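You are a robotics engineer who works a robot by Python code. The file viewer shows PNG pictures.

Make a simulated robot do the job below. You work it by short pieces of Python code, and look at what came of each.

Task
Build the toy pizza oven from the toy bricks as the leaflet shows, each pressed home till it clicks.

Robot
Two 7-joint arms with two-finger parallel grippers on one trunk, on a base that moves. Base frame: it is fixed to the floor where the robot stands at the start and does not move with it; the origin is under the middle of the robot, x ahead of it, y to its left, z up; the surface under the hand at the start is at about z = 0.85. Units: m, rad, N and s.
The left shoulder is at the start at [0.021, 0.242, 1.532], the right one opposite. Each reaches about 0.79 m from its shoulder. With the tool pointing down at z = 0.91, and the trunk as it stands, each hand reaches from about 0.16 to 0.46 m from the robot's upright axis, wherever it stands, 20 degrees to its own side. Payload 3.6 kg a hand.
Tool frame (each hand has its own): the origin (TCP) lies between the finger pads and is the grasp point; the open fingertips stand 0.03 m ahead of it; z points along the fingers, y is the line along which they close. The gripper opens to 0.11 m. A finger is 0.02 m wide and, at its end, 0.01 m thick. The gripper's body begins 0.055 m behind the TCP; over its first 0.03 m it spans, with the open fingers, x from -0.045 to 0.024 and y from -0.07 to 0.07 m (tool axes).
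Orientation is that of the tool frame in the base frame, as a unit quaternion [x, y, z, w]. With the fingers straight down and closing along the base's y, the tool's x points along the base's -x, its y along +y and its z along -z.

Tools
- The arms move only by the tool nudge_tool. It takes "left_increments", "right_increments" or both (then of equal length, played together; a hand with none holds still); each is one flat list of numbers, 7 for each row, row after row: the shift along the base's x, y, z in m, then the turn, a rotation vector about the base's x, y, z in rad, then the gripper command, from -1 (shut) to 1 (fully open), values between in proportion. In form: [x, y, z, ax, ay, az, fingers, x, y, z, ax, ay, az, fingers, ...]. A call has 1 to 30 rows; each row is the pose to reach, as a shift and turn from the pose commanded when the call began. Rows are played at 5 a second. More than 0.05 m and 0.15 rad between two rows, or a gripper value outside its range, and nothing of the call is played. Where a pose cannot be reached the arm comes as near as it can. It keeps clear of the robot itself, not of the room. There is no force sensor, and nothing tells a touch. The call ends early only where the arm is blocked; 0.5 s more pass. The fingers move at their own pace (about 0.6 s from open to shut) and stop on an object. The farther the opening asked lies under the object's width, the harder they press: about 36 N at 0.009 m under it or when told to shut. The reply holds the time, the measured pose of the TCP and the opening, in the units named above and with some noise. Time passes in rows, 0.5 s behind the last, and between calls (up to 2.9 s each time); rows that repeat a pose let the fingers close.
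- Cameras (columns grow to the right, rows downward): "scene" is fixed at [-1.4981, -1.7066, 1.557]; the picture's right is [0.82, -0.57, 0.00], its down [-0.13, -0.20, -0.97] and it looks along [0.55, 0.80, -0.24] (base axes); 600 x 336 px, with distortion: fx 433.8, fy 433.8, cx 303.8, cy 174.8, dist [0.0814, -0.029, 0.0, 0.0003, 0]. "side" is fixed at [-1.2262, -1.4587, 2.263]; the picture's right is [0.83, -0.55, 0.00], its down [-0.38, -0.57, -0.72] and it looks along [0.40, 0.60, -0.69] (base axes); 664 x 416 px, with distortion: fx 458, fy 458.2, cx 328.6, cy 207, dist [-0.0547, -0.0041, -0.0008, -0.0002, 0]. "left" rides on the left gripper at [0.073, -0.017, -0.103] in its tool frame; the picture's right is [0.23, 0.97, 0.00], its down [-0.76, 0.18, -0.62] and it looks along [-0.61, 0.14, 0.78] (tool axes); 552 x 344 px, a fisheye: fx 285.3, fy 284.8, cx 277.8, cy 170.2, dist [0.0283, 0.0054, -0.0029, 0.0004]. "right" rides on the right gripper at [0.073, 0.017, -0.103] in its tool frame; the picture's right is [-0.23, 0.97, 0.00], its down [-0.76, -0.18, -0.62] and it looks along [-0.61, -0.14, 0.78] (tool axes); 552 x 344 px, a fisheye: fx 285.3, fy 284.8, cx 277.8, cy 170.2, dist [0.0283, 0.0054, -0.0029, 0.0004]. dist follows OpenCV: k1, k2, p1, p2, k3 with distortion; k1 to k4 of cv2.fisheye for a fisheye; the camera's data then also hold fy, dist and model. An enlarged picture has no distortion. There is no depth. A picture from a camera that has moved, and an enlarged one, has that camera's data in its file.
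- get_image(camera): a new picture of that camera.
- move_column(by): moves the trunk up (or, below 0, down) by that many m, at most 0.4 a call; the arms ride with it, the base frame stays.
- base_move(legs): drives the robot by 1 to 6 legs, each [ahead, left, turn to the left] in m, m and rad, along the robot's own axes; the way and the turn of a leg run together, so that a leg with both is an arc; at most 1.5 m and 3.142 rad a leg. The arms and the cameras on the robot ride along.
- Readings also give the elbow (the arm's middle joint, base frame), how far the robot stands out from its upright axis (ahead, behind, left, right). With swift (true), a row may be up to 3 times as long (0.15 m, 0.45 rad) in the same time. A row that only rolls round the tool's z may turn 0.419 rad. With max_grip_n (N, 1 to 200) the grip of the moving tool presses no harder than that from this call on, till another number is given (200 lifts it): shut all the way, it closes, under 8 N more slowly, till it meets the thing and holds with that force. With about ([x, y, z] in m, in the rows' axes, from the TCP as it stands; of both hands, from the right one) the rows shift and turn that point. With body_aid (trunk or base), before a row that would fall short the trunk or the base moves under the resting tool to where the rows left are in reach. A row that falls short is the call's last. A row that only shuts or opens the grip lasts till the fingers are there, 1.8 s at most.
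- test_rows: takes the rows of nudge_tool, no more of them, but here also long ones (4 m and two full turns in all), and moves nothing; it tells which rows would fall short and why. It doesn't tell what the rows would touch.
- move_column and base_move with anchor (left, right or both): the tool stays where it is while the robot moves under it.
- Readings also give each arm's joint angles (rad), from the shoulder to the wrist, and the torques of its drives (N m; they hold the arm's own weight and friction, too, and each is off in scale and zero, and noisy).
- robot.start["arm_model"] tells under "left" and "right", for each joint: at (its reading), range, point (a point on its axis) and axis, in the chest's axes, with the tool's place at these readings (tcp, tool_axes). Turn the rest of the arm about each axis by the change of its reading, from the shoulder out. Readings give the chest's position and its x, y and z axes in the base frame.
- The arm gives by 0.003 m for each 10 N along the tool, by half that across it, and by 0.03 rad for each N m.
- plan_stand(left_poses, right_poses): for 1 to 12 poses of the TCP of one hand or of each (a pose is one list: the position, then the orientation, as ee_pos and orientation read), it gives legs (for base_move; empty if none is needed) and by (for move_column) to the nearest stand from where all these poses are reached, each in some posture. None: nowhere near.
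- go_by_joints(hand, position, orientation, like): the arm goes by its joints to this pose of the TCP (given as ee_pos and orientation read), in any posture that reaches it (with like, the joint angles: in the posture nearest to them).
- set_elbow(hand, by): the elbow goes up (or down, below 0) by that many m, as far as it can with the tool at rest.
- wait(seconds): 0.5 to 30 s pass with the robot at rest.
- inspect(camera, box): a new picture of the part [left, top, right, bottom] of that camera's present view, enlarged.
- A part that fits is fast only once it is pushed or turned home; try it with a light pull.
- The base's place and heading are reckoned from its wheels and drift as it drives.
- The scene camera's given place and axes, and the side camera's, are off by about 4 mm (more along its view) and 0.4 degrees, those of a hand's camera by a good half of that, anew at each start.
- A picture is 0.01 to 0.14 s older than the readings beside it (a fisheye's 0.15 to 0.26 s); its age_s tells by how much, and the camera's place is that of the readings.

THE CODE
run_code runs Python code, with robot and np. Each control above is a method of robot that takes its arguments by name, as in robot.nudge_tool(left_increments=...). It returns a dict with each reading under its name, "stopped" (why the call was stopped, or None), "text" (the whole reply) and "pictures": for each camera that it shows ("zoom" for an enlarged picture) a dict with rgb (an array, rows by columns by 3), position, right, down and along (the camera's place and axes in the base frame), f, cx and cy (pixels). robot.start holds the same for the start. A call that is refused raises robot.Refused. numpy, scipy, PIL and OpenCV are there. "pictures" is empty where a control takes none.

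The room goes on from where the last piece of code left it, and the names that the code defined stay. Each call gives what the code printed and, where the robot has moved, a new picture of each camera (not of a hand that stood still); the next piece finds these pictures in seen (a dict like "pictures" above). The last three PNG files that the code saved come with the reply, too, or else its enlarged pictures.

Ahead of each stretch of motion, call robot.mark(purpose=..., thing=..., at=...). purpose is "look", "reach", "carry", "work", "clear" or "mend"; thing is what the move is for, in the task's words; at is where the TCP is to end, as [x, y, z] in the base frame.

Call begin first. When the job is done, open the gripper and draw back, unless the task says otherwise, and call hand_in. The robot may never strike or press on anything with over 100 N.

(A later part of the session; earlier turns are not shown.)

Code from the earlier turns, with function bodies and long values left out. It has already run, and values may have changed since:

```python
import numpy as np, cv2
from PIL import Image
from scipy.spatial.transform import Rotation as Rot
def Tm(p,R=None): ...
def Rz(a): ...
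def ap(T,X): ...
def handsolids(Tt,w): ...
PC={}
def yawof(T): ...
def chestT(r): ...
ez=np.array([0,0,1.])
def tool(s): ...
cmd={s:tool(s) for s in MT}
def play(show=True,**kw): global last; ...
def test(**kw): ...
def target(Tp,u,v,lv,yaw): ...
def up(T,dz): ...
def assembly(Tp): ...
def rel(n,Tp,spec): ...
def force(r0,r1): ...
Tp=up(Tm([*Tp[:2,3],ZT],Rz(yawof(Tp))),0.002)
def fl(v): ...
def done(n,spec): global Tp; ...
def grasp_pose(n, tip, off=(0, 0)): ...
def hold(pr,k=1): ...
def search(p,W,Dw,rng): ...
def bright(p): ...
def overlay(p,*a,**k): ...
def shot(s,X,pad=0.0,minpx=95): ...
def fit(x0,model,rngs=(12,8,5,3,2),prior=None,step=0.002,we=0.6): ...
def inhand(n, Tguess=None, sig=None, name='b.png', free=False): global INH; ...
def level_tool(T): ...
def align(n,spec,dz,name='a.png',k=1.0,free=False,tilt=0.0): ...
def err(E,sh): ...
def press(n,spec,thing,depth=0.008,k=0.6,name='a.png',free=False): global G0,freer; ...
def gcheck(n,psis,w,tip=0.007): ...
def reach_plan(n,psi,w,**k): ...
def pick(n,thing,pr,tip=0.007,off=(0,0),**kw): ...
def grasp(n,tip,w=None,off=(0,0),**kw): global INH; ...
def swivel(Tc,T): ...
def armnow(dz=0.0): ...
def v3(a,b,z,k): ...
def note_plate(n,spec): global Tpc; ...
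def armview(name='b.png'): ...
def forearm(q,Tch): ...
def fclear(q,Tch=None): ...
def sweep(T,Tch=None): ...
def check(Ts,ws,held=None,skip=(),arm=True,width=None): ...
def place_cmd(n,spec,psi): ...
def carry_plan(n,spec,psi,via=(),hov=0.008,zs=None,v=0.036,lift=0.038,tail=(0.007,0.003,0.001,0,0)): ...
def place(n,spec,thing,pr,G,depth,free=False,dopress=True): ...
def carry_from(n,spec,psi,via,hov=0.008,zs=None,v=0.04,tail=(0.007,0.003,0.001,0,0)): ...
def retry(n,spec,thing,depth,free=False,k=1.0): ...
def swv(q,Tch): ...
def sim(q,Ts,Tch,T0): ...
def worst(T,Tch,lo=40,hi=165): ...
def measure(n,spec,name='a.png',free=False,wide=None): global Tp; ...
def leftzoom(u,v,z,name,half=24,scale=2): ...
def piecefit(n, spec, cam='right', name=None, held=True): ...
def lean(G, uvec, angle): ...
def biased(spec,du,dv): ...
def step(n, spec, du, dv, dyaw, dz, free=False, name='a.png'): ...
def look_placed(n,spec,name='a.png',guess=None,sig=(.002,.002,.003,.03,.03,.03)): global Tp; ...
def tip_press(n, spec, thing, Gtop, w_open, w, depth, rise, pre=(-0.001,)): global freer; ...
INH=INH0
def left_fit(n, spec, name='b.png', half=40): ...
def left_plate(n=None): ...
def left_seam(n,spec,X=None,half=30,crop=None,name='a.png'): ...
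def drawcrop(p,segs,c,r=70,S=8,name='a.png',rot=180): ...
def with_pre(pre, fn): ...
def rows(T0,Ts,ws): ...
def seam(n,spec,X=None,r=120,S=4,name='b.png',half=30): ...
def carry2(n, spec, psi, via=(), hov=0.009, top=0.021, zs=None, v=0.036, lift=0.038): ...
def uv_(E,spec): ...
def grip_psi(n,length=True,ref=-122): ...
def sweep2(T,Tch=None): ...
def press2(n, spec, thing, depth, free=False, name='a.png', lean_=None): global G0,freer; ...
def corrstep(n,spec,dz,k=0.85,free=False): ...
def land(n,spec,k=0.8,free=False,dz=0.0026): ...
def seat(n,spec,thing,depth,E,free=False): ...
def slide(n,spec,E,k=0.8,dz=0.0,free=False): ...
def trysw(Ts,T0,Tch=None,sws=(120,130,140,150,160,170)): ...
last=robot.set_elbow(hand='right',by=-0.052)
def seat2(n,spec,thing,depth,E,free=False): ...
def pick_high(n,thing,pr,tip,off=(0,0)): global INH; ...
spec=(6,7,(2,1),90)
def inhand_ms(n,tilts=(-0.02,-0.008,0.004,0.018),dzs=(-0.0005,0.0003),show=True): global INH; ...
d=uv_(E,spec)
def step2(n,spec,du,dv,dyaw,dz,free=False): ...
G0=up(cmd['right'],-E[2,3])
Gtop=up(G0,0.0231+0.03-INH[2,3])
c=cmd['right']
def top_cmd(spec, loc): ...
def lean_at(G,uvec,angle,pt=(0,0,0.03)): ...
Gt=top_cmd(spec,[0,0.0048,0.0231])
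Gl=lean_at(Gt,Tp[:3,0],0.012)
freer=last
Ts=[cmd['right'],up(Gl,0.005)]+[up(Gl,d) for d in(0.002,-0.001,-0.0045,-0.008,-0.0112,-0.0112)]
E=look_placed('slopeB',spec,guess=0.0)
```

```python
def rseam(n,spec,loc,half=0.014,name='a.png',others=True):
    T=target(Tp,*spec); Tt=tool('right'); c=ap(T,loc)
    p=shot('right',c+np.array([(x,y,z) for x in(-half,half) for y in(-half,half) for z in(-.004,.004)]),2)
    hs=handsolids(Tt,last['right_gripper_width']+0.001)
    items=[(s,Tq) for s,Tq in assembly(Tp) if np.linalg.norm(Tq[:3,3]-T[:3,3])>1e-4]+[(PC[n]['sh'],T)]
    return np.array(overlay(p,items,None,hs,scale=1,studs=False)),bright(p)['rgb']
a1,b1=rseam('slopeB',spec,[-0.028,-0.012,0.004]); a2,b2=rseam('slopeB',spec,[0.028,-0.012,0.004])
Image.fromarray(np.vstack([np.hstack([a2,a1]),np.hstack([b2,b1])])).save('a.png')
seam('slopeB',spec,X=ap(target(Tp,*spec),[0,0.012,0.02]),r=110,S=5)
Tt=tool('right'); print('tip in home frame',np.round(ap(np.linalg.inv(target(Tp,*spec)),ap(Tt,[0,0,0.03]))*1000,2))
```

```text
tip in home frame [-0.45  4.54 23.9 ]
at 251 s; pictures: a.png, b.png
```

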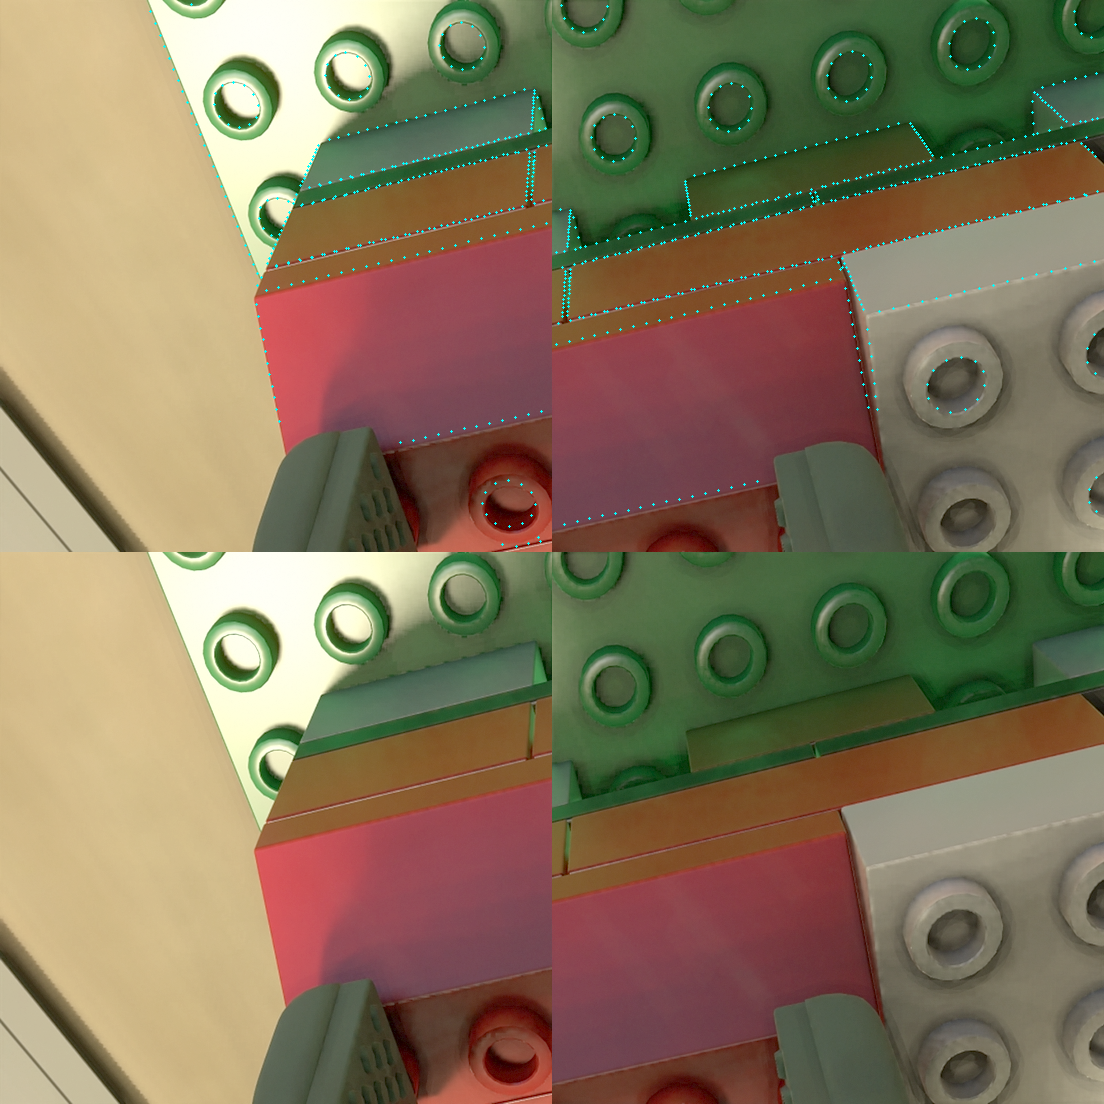

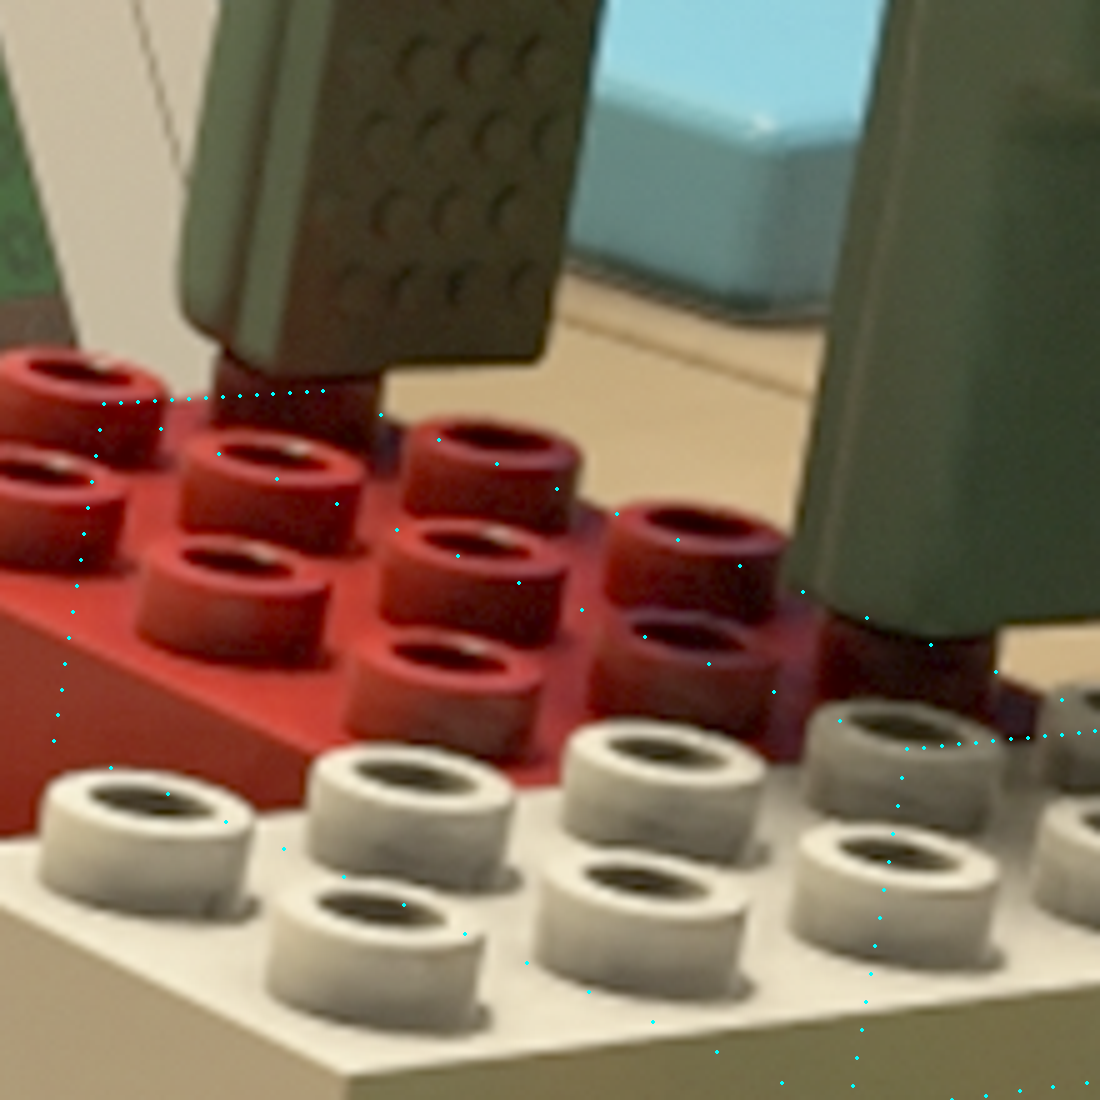

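```python
Gl=lean_at(Gt,Tp[:3,0],0.025)
play(show=False,right=([up(Gl,d) for d in(-0.0132,-0.0148,-0.0148)],[0.038]*3)); print('force',force(freer,last)[0],last['stopped'],last['right_gripper_width'])
E=look_placed('slopeB',spec,guess=0.0,name=None); uv_(E,spec)
def both_seams(n,spec,locs):
    r=[rseam(n,spec,l) for l in locs]; Image.fromarray(np.vstack([np.hstack([x[0] for x in r]),np.hstack([x[1] for x in r])])).save('a.png')
both_seams('slopeB',spec,[[0.028,-0.012,0.004],[-0.028,-0.012,0.004]])
Tt=tool('right'); print('tip in home frame',np.round(ap(np.linalg.inv(target(Tp,*spec)),ap(Tt,[0,0,0.03]))*1000,2))
```

```text
force [ -0.2   2.  -37.2] None 0.0385
slopeB rest 1327 980 piece 140 112 0.18 [0.06 0.04 0.1  3.01 3.11 1.77]
  off place: mm [-0.06 -0.09  0.  ] tilt [ 5.5 13.2] yaw mrad 2.2
   du,dv,dz [ 0.09 -0.06  0.  ]
tip in home frame [-0.49  4.03 23.58]
at 251 s; pictures: scene, side, a.png
```

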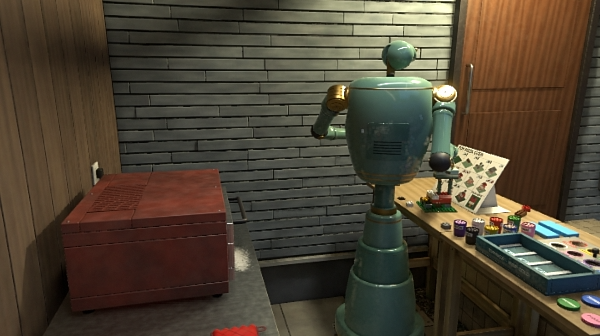

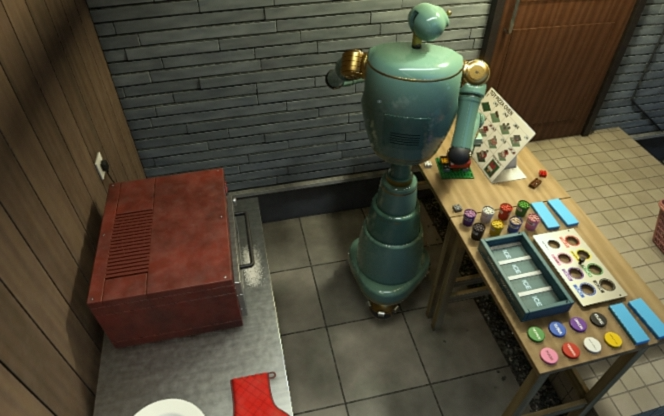

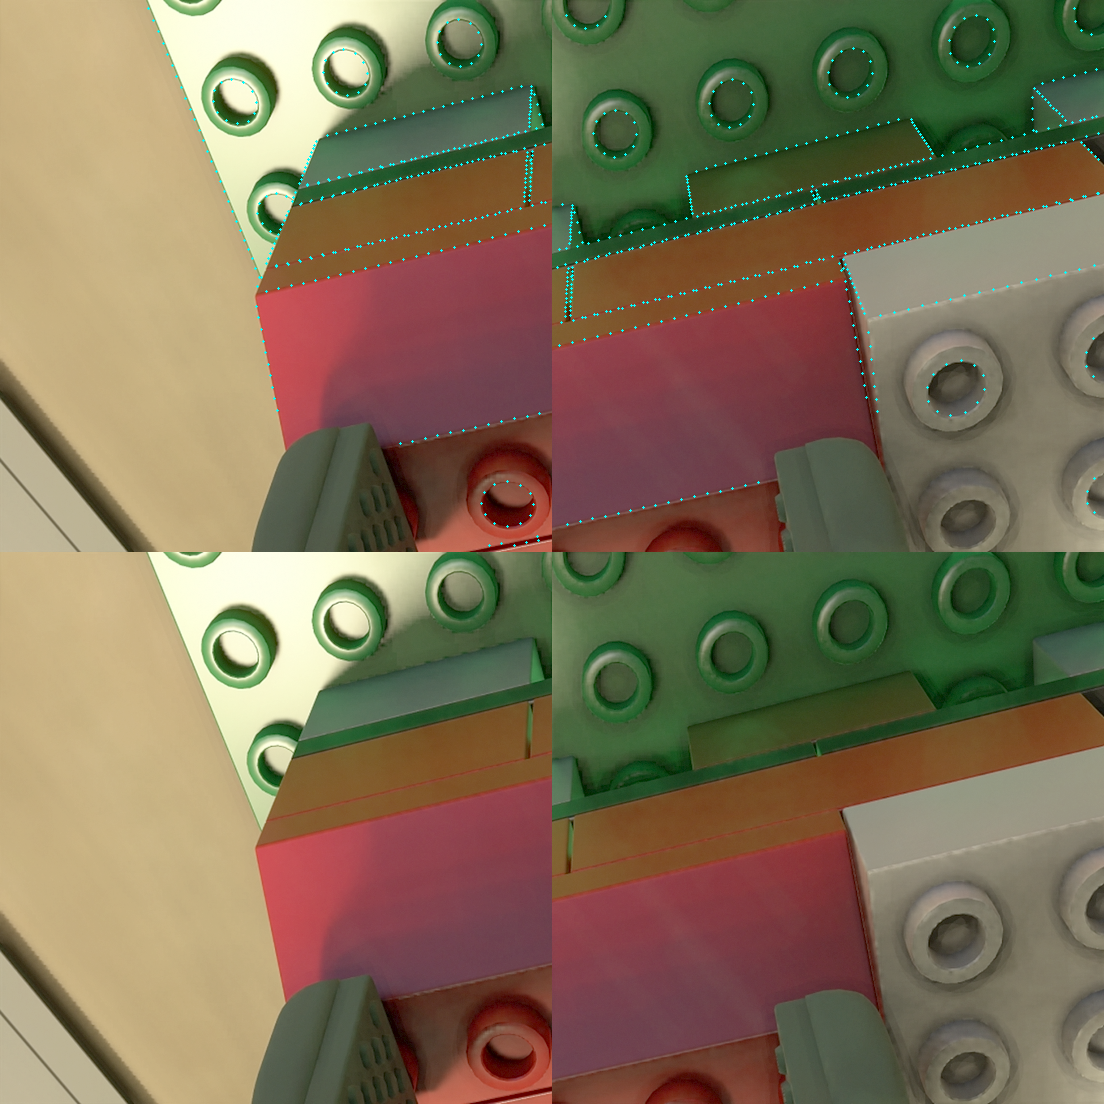

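```python
PC['slopeB']['T']=target(Tp,*spec); done('slopeB',spec)
_gp0=grasp_pose
def grasp_pose(n,tip,off=(0,0)):
    G=_gp0(n,tip,off); G[2,3]=0.8494+0.03+tip; return G
psi=np.radians(-198.3); Gb=up(Gt,-0.003)
pr=with_pre([(up(Gb,-0.002),0.038),(up(Gb,0.008),0.038)],lambda:reach_plan('slopeA',psi,0.076,zs=0.968,v=0.036,via=[v3(.41,-.17,0.968,0.4),v3(.428,-.10,0.955,0.82)])); o=check(*pr); t=test(right=pr)
q=sim(np.array(last['right_joint angles']),pr[0],chestT(last),cmd['right']); print(np.round(pr[1],3))
```

```text
15 rows; {'leaflet': (36.6, 13), 'white26': (3.2, 0), 'orange': (10.8, 0), 'slopeB': (-9.4, 0), 'red26': (9.1, 0), 'redB': (9.1, 0), 'redC': (2.3, 0), 'arm-leaf': (105.3, 13), 'elbow limit': (117.8, 2)} q end [ 0.01 -0.32  0.41  1.83  0.41 -2.07  1.34]
every row is in reach
     [ 0.3945 -0.2356  0.9504] True swivel 165 clear 171 [-0.67 -0.08  0.26  2.35  0.79 -2.04  0.25]
     [ 0.3945 -0.2356  0.9604] True swivel 166 clear 176 [-0.67 -0.09  0.27  2.38  0.81 -2.09  0.26]
     [ 0.3951 -0.233   0.9654] True swivel 168 clear 178 [-0.65 -0.11  0.27  2.4   0.83 -2.13  0.29]
     [ 0.3984 -0.2194  0.968 ] True swivel 175 clear 177 [-0.58 -0.16  0.29  2.38  0.81 -2.2   0.38]
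     [ 0.4023 -0.2025  0.968 ] True swivel -177 clear 173 [-0.5  -0.22  0.31  2.36  0.78 -2.25  0.49]
     [ 0.4063 -0.1855  0.968 ] True swivel -171 clear 170 [-0.42 -0.28  0.33  2.33  0.74 -2.28  0.59]
     [ 0.4104 -0.1685  0.9675] True swivel -165 clear 166 [-0.35 -0.32  0.35  2.29  0.68 -2.3   0.69]
     [ 0.4148 -0.1512  0.9645] True swivel -161 clear 161 [-0.28 -0.36  0.37  2.24  0.62 -2.29  0.78]
     [ 0.4193 -0.1339  0.9613] True swivel -158 clear 155 [-0.22 -0.37  0.38  2.19  0.58 -2.28  0.91]
     [ 0.4237 -0.1166  0.9581] True swivel -157 clear 150 [-0.16 -0.37  0.38  2.14  0.55 -2.28  1.05]
     [ 0.4293 -0.0987  0.9534] True swivel -156 clear 143 [-0.11 -0.37  0.38  2.07  0.51 -2.25  1.18]
     [ 0.4413 -0.0775  0.9408] True swivel -155 clear 126 [-0.03 -0.36  0.41  1.96  0.46 -2.19  1.28]
     [ 0.4497 -0.0634  0.9244] True swivel -155 clear 110 [ 0.01 -0.34  0.42  1.86  0.42 -2.11  1.34]
     [ 0.4503 -0.0623  0.9153] True swivel -156 clear 105 [ 0.01 -0.32  0.41  1.83  0.41 -2.07  1.34]
     [ 0.4503 -0.0623  0.9153] True swivel -156 clear 105 [ 0.01 -0.32  0.41  1.83  0.41 -2.07  1.34]
[0.038 0.038 0.038 0.038 0.076 0.076 0.076 0.076 0.076 0.076 0.076 0.076 0.076 0.076 0.076]
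at 251 s; pictures: scene, side
```

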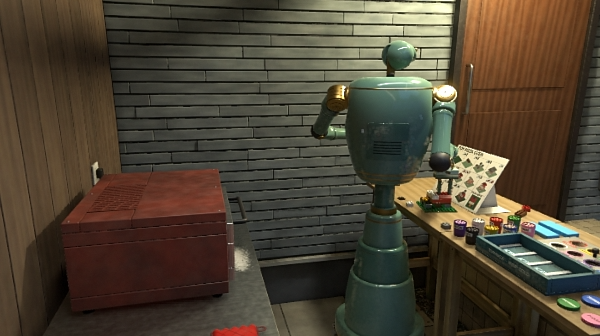

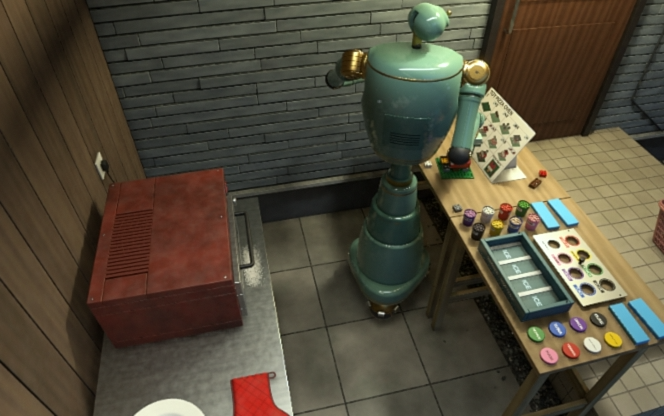

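```python
ok=pick('slopeA','red roof slope',pr,0.0134,off=(0,0.005)); print(ok)
spec=(2,7,(2,1),-90)
if ok:
    hov=0.0231+0.03-INH[2,3]+0.006; print('hover',hov)
    pr,G=carry2('slopeA',biased(spec,-3.0,2.0),np.radians(-123),via=[v3(.43,-.10,0.955,0.25),v3(.418,-.135,0.975,0.62)],v=0.036,hov=hov,top=0.012,zs=0.981); print(np.degrees(yawof(G))); o=check(*pr,held='slopeA',width=0.063); t=test(right=pr)
    q=sim(np.array(last['right_joint angles']),pr[0],chestT(last),cmd['right'])
```

```text
right t 255.5 pos [ 0.3987 -0.2182  0.9142] err mm [ 1.   2.1 -1.1] mrad [-1.8  4.   1. ] w 0.0763 q [-0.073, -0.035, 0.143, 1.834, 0.728, -2.157, 1.71] tau [4.44, 0.99, -0.26, 6.23, -0.04, 0.03, -0.03] elbow [ 0.2987 -0.3051  1.0883] chest z 1.402
slopeA at [ 0.3974 -0.2169  0.8483] 71.77 moved [-0.3  3.3 -1. ] 0.09 tilt [ 2.4 -3.7] fit 224 136 0.18
right t 257.5 pos [ 0.3935 -0.2172  0.8926] err mm [ 1.8  0.3 -0.2] mrad [ 0.9 -0.1 -2.4] w 0.0622 q [-0.091, 0.002, 0.087, 1.77, 0.691, -2.035, 1.705] tau [4.28, 0.01, 0.24, 6.1, -0.04, -0.12, 0.03] elbow [ 0.3043 -0.3142  1.0892] chest z 1.402
slopeA in hand [-6.36 -0.01 43.  ] turn [-0.1  0.5  0.4] fit 190 115 0.36
True
hover 0.0161014684337732
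-123.44121986960168
19 rows; {'leaflet': (19.4, 0), 'redA': (10.6, 18), 'white26': (3.2, 14), 'red26': (10.6, 18), 'redC': (3.1, 14), 'arm-leaf': (104.8, 0), 'elbow limit': (166.5, 11)} q end [-0.51  0.34 -0.02  2.29  1.02 -2.13  0.77]
every row is in reach
     [ 0.4438 -0.0619  0.9031] True swivel -180 clear 105 [-0.09 -0.01  0.1   1.8   0.7  -2.08  1.72]
     [ 0.4431 -0.0637  0.9294] True swivel -177 clear 119 [-0.09 -0.05  0.13  1.89  0.75 -2.22  1.74]
     [ 0.438  -0.0778  0.9409] True swivel -178 clear 129 [-0.13 -0.04  0.12  1.98  0.81 -2.29  1.67]
     [ 0.4324 -0.0932  0.9507] True swivel 180 clear 138 [-0.18 -0.02  0.12  2.05  0.87 -2.34  1.59]
     [ 0.4282 -0.1054  0.9581] True swivel 178 clear 146 [-0.22  0.    0.1   2.11  0.92 -2.38  1.51]
     [ 0.4249 -0.115   0.9636] True swivel 175 clear 152 [-0.26  0.04  0.09  2.15  0.97 -2.4   1.43]
     [ 0.4216 -0.1246  0.9691] True swivel 172 clear 157 [-0.29  0.08  0.07  2.2   1.02 -2.42  1.35]
     [ 0.4183 -0.1344  0.9743] True swivel 169 clear 163 [-0.32  0.12  0.05  2.24  1.06 -2.43  1.27]
     [ 0.4158 -0.1462  0.9765] True swivel 164 clear 166 [-0.37  0.17  0.04  2.27  1.09 -2.4   1.17]
     [ 0.4135 -0.1583  0.9781] True swivel 160 clear 169 [-0.41  0.23  0.03  2.3   1.11 -2.36  1.06]
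     [ 0.4112 -0.1705  0.9797] True swivel 155 clear 171 [-0.46  0.28  0.02  2.34  1.11 -2.31  0.95]
     [ 0.4094 -0.1797  0.9771] True swivel 151 clear 172 [-0.5   0.32  0.    2.35  1.1  -2.25  0.85]
     [ 0.4092 -0.1806  0.9701] True swivel 150 clear 168 [-0.51  0.33 -0.    2.33  1.06 -2.2   0.81]
     [ 0.4092 -0.1806  0.9663] True swivel 150 clear 166 [-0.51  0.33 -0.01  2.31  1.05 -2.18  0.8 ]
     [ 0.4092 -0.1806  0.9627] True swivel 150 clear 165 [-0.51  0.33 -0.01  2.3   1.03 -2.16  0.78]
     [ 0.4092 -0.1806  0.96  ] True swivel 150 clear 163 [-0.51  0.33 -0.02  2.29  1.02 -2.14  0.78]
     [ 0.4092 -0.1806  0.9586] True swivel 150 clear 163 [-0.51  0.33 -0.02  2.29  1.02 -2.13  0.77]
     [ 0.4092 -0.1806  0.9581] True swivel 150 clear 162 [-0.51  0.33 -0.02  2.29  1.02 -2.13  0.77]
     [ 0.4092 -0.1806  0.9581] True swivel 150 clear 162 [-0.51  0.33 -0.02  2.29  1.02 -2.13  0.77]
at 258 s; pictures: scene, right, side, a.png, b.png
```

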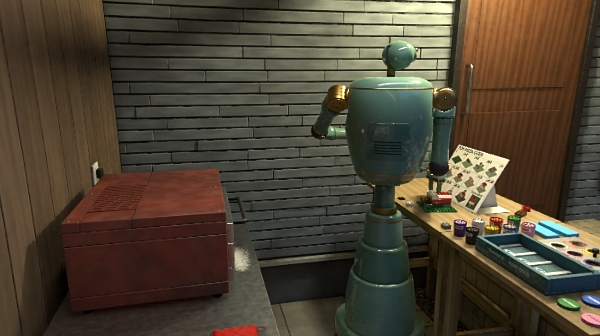

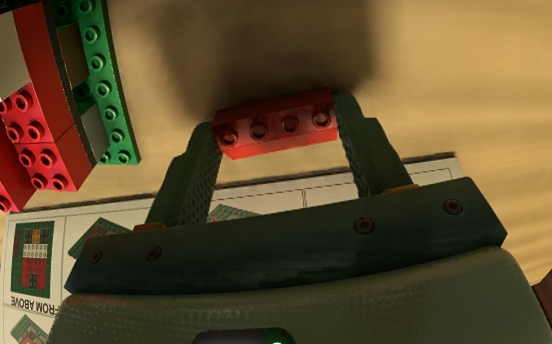

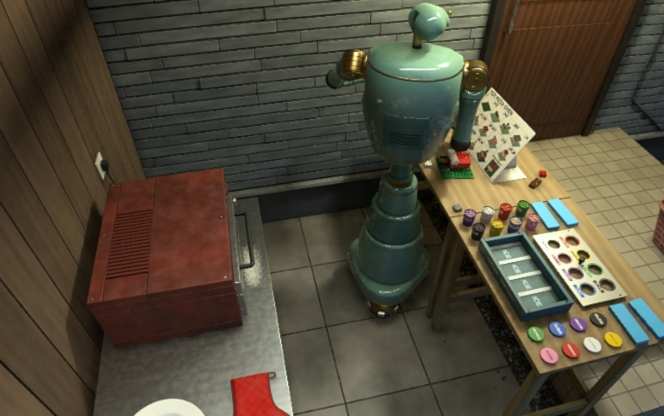

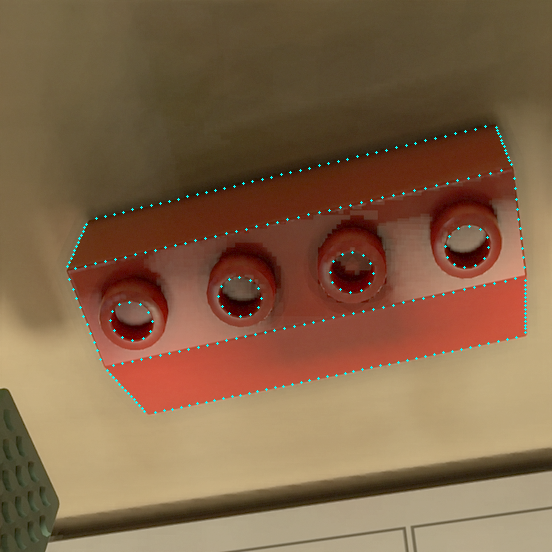

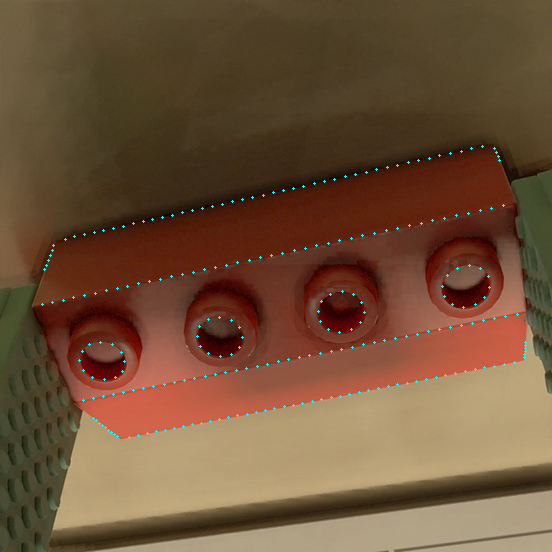

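```python
robot.mark(purpose='carry',thing='red roof slope',at=fl(up(place_cmd('slopeA',spec,np.radians(-123)),0.011)[:3,3]))
play(right=hold(pr)); E=measure('slopeA',spec); d=uv_(E,spec); p,hs=inhand_ms('slopeA',tilts=(-0.015,0,0.015),dzs=(0,)); left_fit('slopeA',spec,name='b.png')
```

```text
right t 261.6 pos [ 0.3159 -0.3138  0.957 ] err mm [-0.9  2.  -1.1] mrad [0.4 1.8 0.8] w 0.0622 q [-0.51, 0.33, -0.012, 2.292, 1.019, -2.138, 0.77] tau [-0.38, 2.67, 1.78, 5.91, -0.1, -0.01, 0.0] elbow [ 0.3476 -0.4625  1.1291] chest z 1.402
slopeA in hand [-6.25  0.03 42.81] turn [ 0.1 -0.3 -0.8] fit 190 128 0.18
  plate moved [-1.13  1.35 -1.42] [0.3 0.4 2.1] 765 541 0.22 sd [0.03 0.02 0.03]
  off place: mm [-2.73 -3.39 15.12] tilt [-1.1 -0.4] yaw mrad -2.0
   du,dv,dz [-3.39  2.73 15.12]
[-6.3   0.03 42.86  0.1  -1.34 -0.58] 190 135 0.13
[-6.3   0.03 42.86  0.09 -1.31 -0.55] 190 136 0.12
[-6.29  0.03 42.85  0.12 -1.37 -0.57] 190 130 0.13
left view: rest 1787 972 piece 156 90 [0.16 0.45 0.12 2.52 1.97 2.4 ]
  mm [-2.7  -3.29 14.93] tilt [ 2.5 -3.4]
at 262 s; pictures: scene, right, side, a.png, b.png
```

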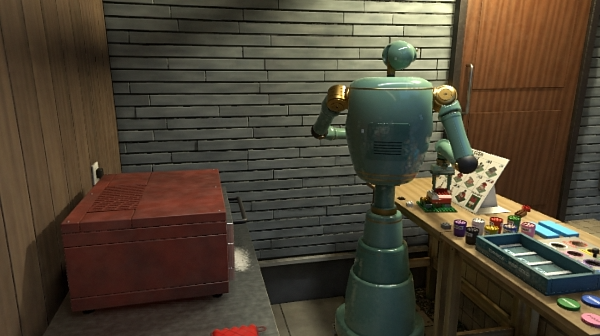

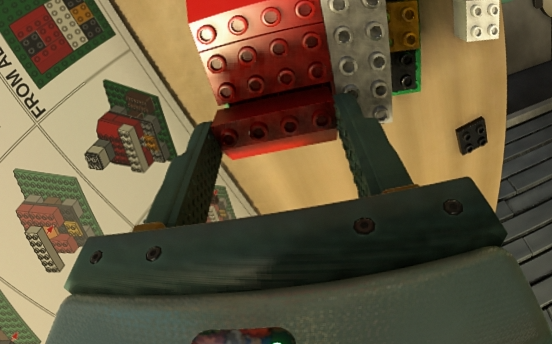

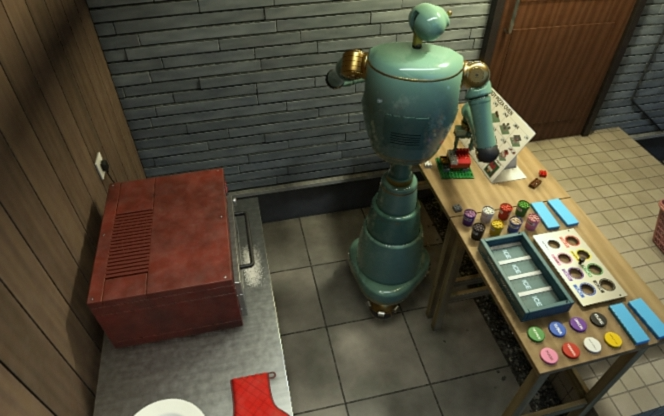

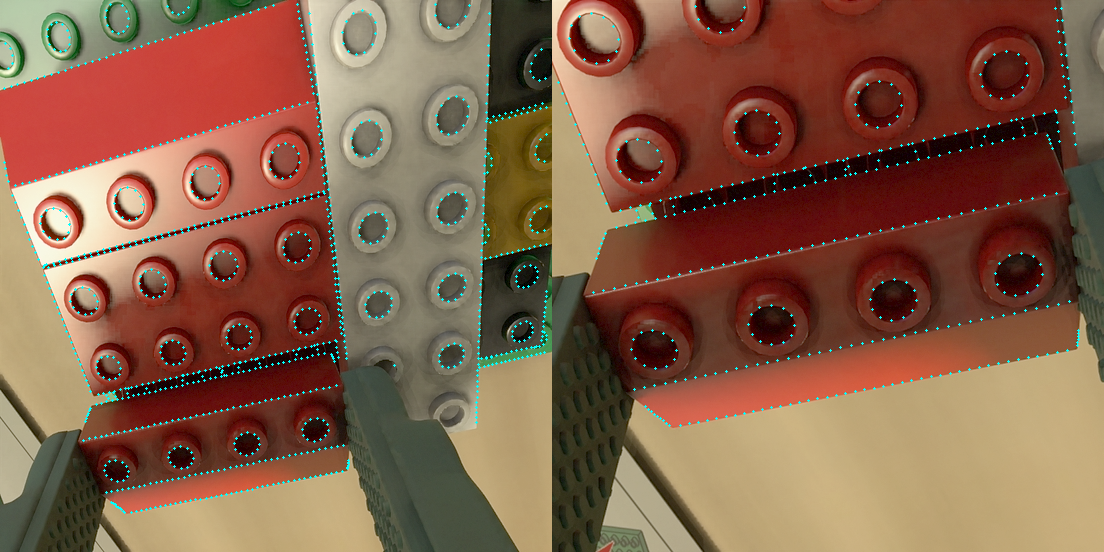

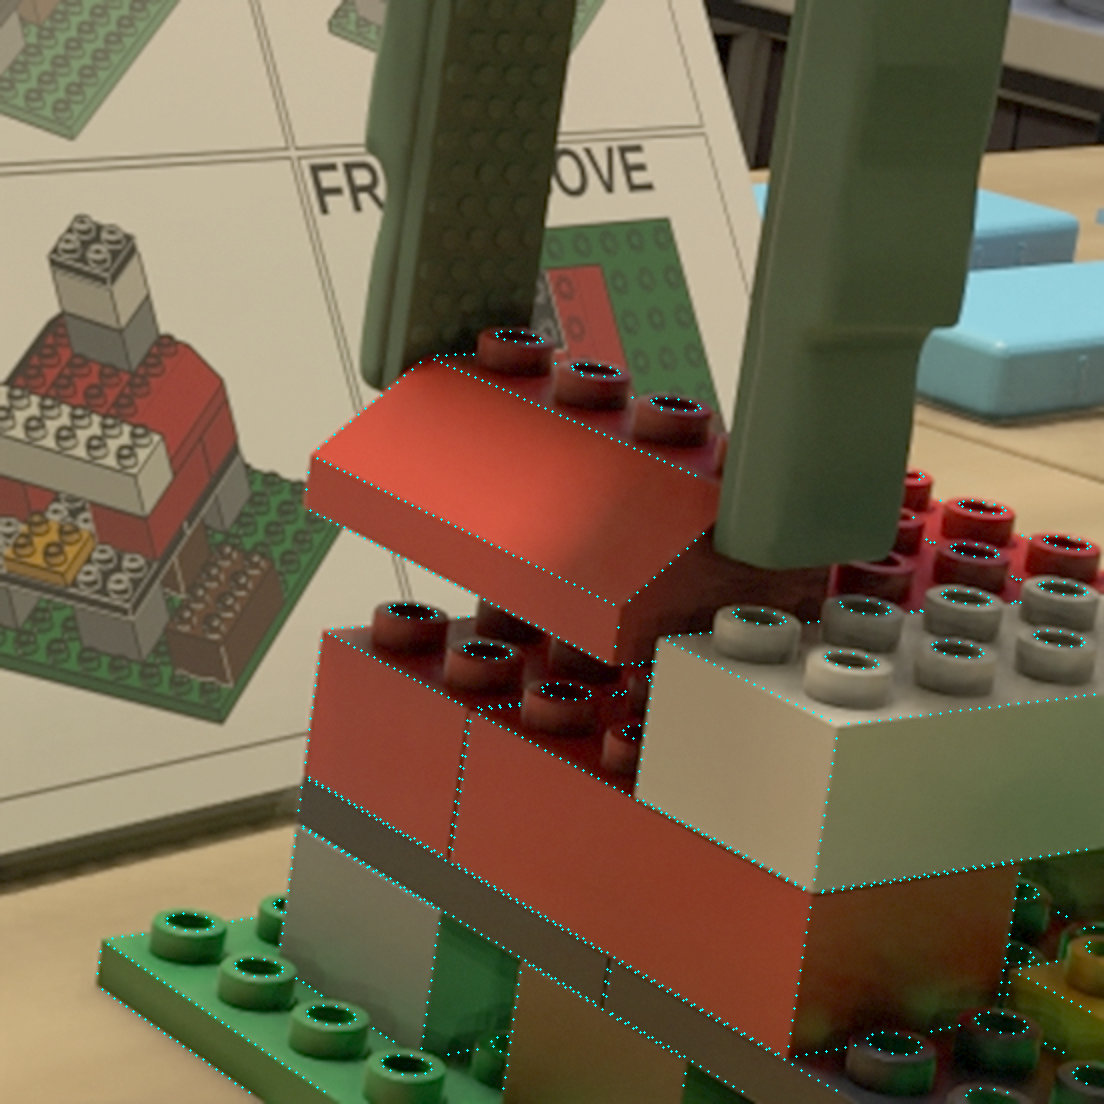

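```python
E=rel('slopeA',Tp,spec); d=uv_(E,spec)
E=step2('slopeA',spec,-d[0]*0.95,-d[1]*0.98,1.5,0.0117)
```

```text
off place: mm [-2.74 -3.44 15.08] tilt [-1.1  0.7] yaw mrad -2.3
   du,dv,dz [-3.44  2.74 15.08]
slopeA in hand [-6.31  0.03 42.87] turn [ 0.1 -0.6 -0.7] fit 155 111 0.14
  plate moved [ 0.62 -1.43 -0.77] [ 0.2 -0.8 -0.2] 823 511 0.28 sd [0.03 0.02 0.03]
  off place: mm [ 0.07 -0.2  12.43] tilt [-1.7  0.4] yaw mrad -1.9
   du,dv,dz [-0.2  -0.07 12.43]
at 263 s; pictures: scene, right, side, a.png
```

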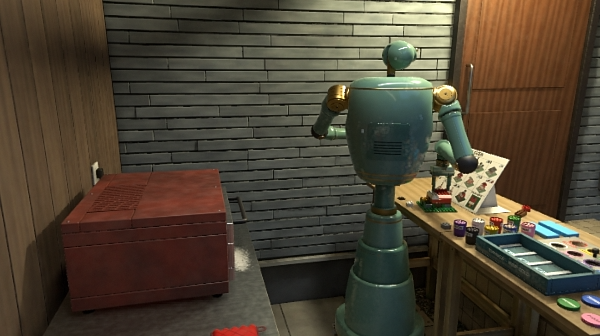

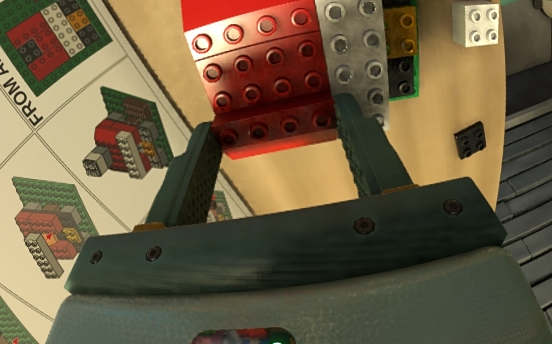

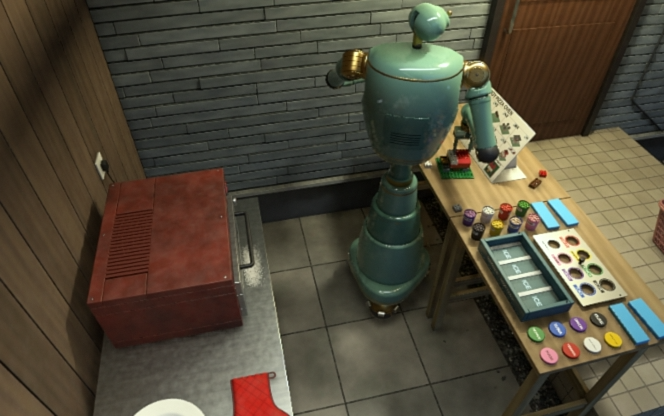

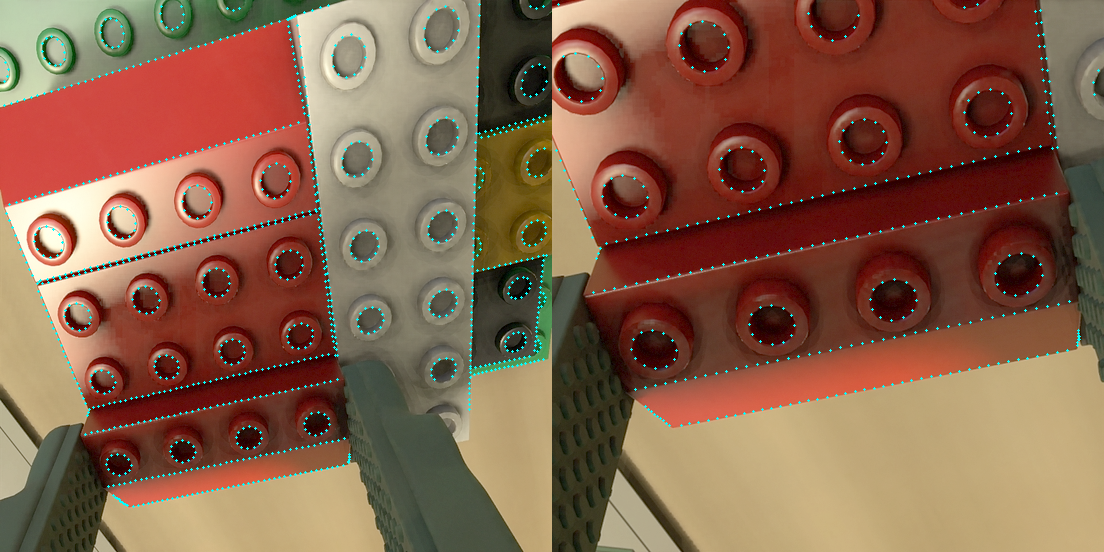

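```python
G0=up(cmd['right'],-E[2,3]); note_plate('slopeA',spec); Gtop=up(G0,0.0231+0.03-INH[2,3]); c=cmd['right']
play(show=False,right=([c,up(Gtop,0.008),up(Gtop,0.008)],[0.071]*3)); freer=last
E=look_placed('slopeA',spec,guess=0.0035); uv_(E,spec); left_fit('slopeA',spec,name='b.png')
```

```text
plate in command frame [ 0.2631 -0.3343  0.8482] -123.31 seen [ 0.2626 -0.3339  0.8486] -123.24
slopeA rest 875 521 piece 180 126 0.12 [0.05 0.04 0.09 1.22 1.46 1.01]
  off place: mm [0.19 0.04 3.65] tilt [-4.8 -1.8] yaw mrad 1.6
   du,dv,dz [ 0.04 -0.19  3.65]
left view: rest 1872 1031 piece 151 97 [0.16 0.45 0.13 2.81 2.03 3.87]
  mm [ 0.22 -0.14  3.23] tilt [-1.2 -6.7]
at 264 s; pictures: scene, right, side, a.png, b.png
```

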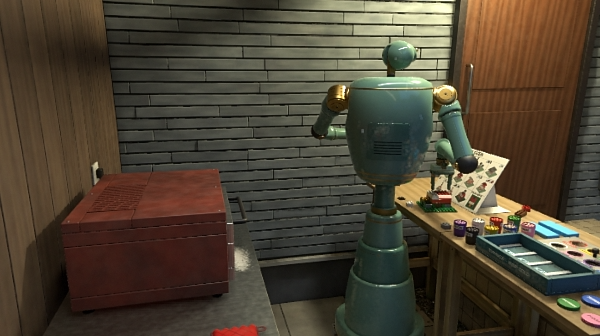

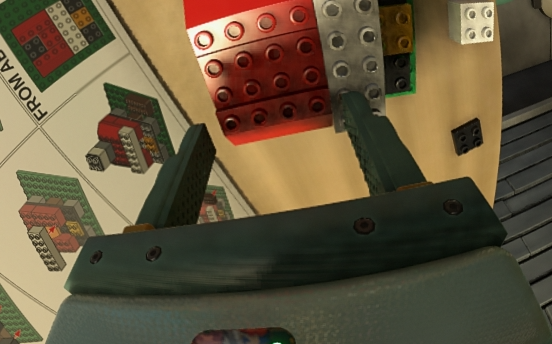

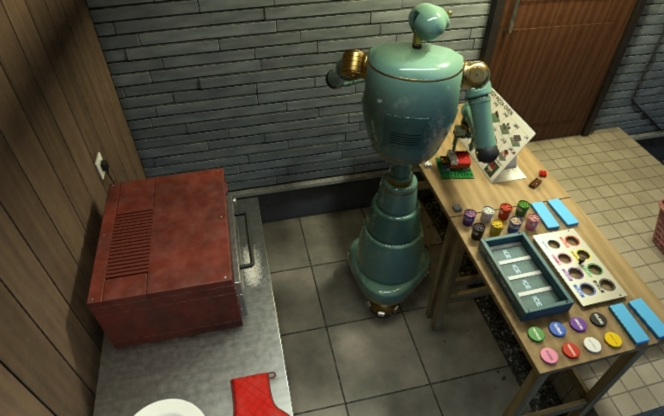

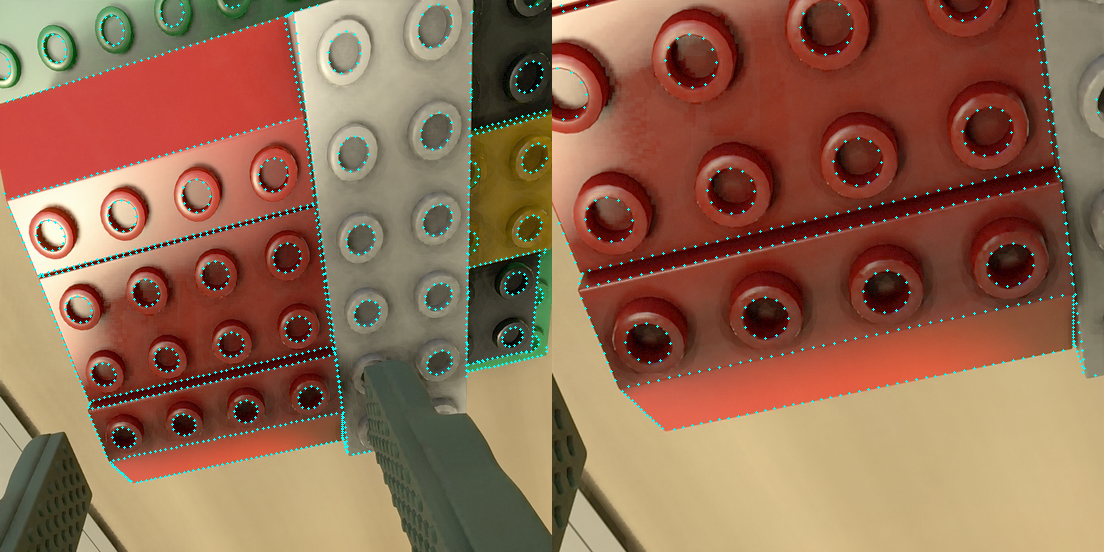

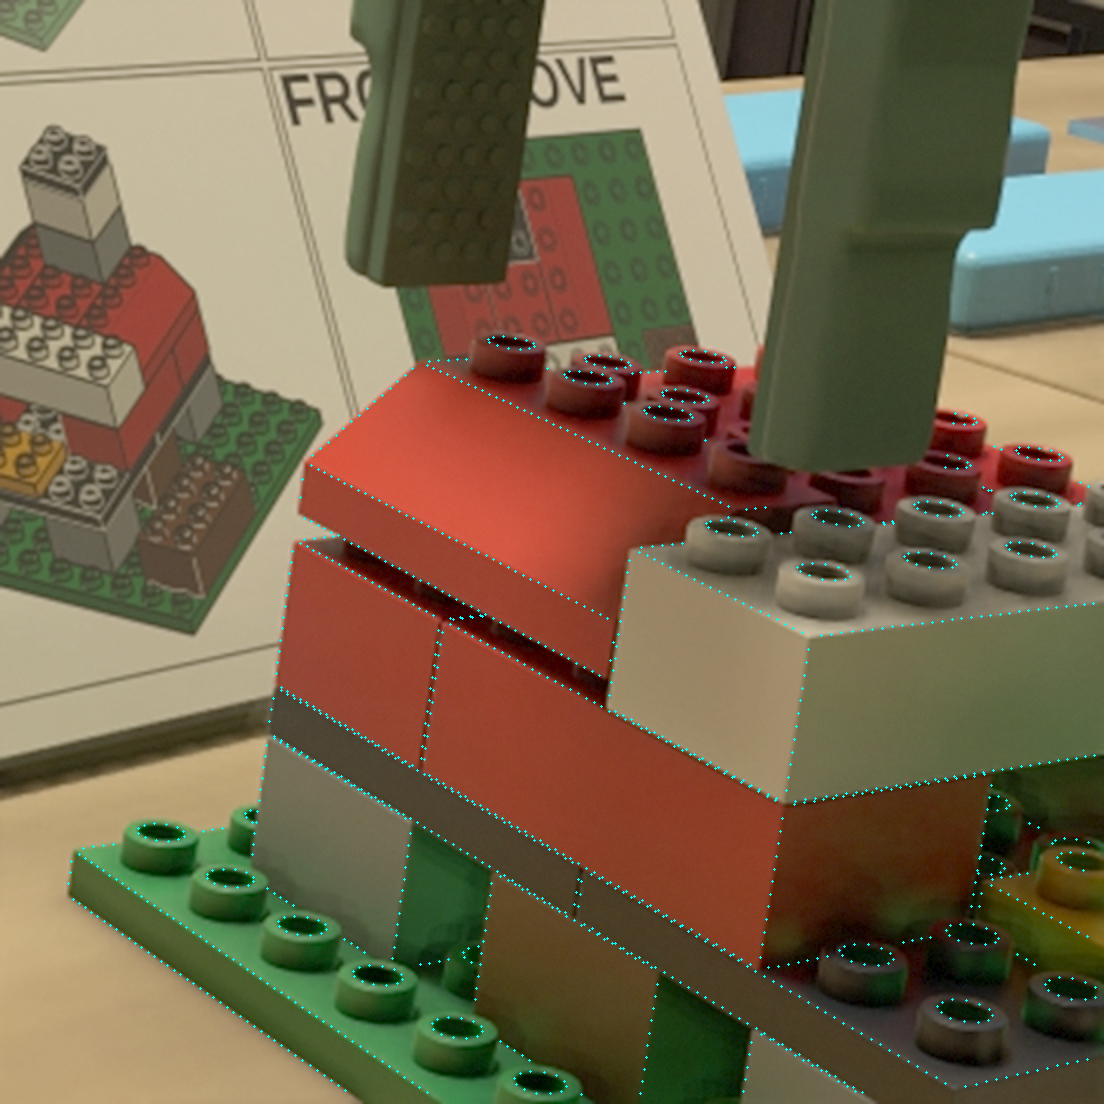

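```python
Gt=Gtop.copy(); Gt[:3,3]+=-0.0016*Tp[:3,0]; Gl=lean_at(Gt,-Tp[:3,0],0.027)
robot.mark(purpose='work',thing='red roof slope',at=fl(Gt[:3,3])); freer=last
Ts=[cmd['right'],up(Gl,0.0055)]+[up(Gl,d) for d in(0.003,0.0,-0.003,-0.006,-0.009,-0.0118,-0.0118)]
play(show=False,right=(Ts,[0.038]*len(Ts))); print('force',force(freer,last)[0],last['stopped'],last['right_gripper_width'])
E=look_placed('slopeA',spec,guess=0.0); uv_(E,spec); seam('slopeA',spec,X=ap(target(Tp,*spec),[0,-0.012,0.006]),r=130,S=4)
Tt=tool('right'); print('tip in home frame',np.round(ap(np.linalg.inv(target(Tp,*spec)),ap(Tt,[0,0,0.03]))*1000,2))
```

```text
force [  1.3   3.5 -35.1] None 0.0386
slopeA rest 796 561 piece 98 82 0.11 [0.27 0.16 0.3  5.14 8.12 4.42]
  off place: mm [0.08 0.35 0.7 ] tilt [ 0.8 -6.5] yaw mrad -0.4
   du,dv,dz [ 0.35 -0.08  0.7 ]
tip in home frame [-0.05  4.71 23.47]
at 266 s; pictures: scene, right, side, a.png, b.png
```

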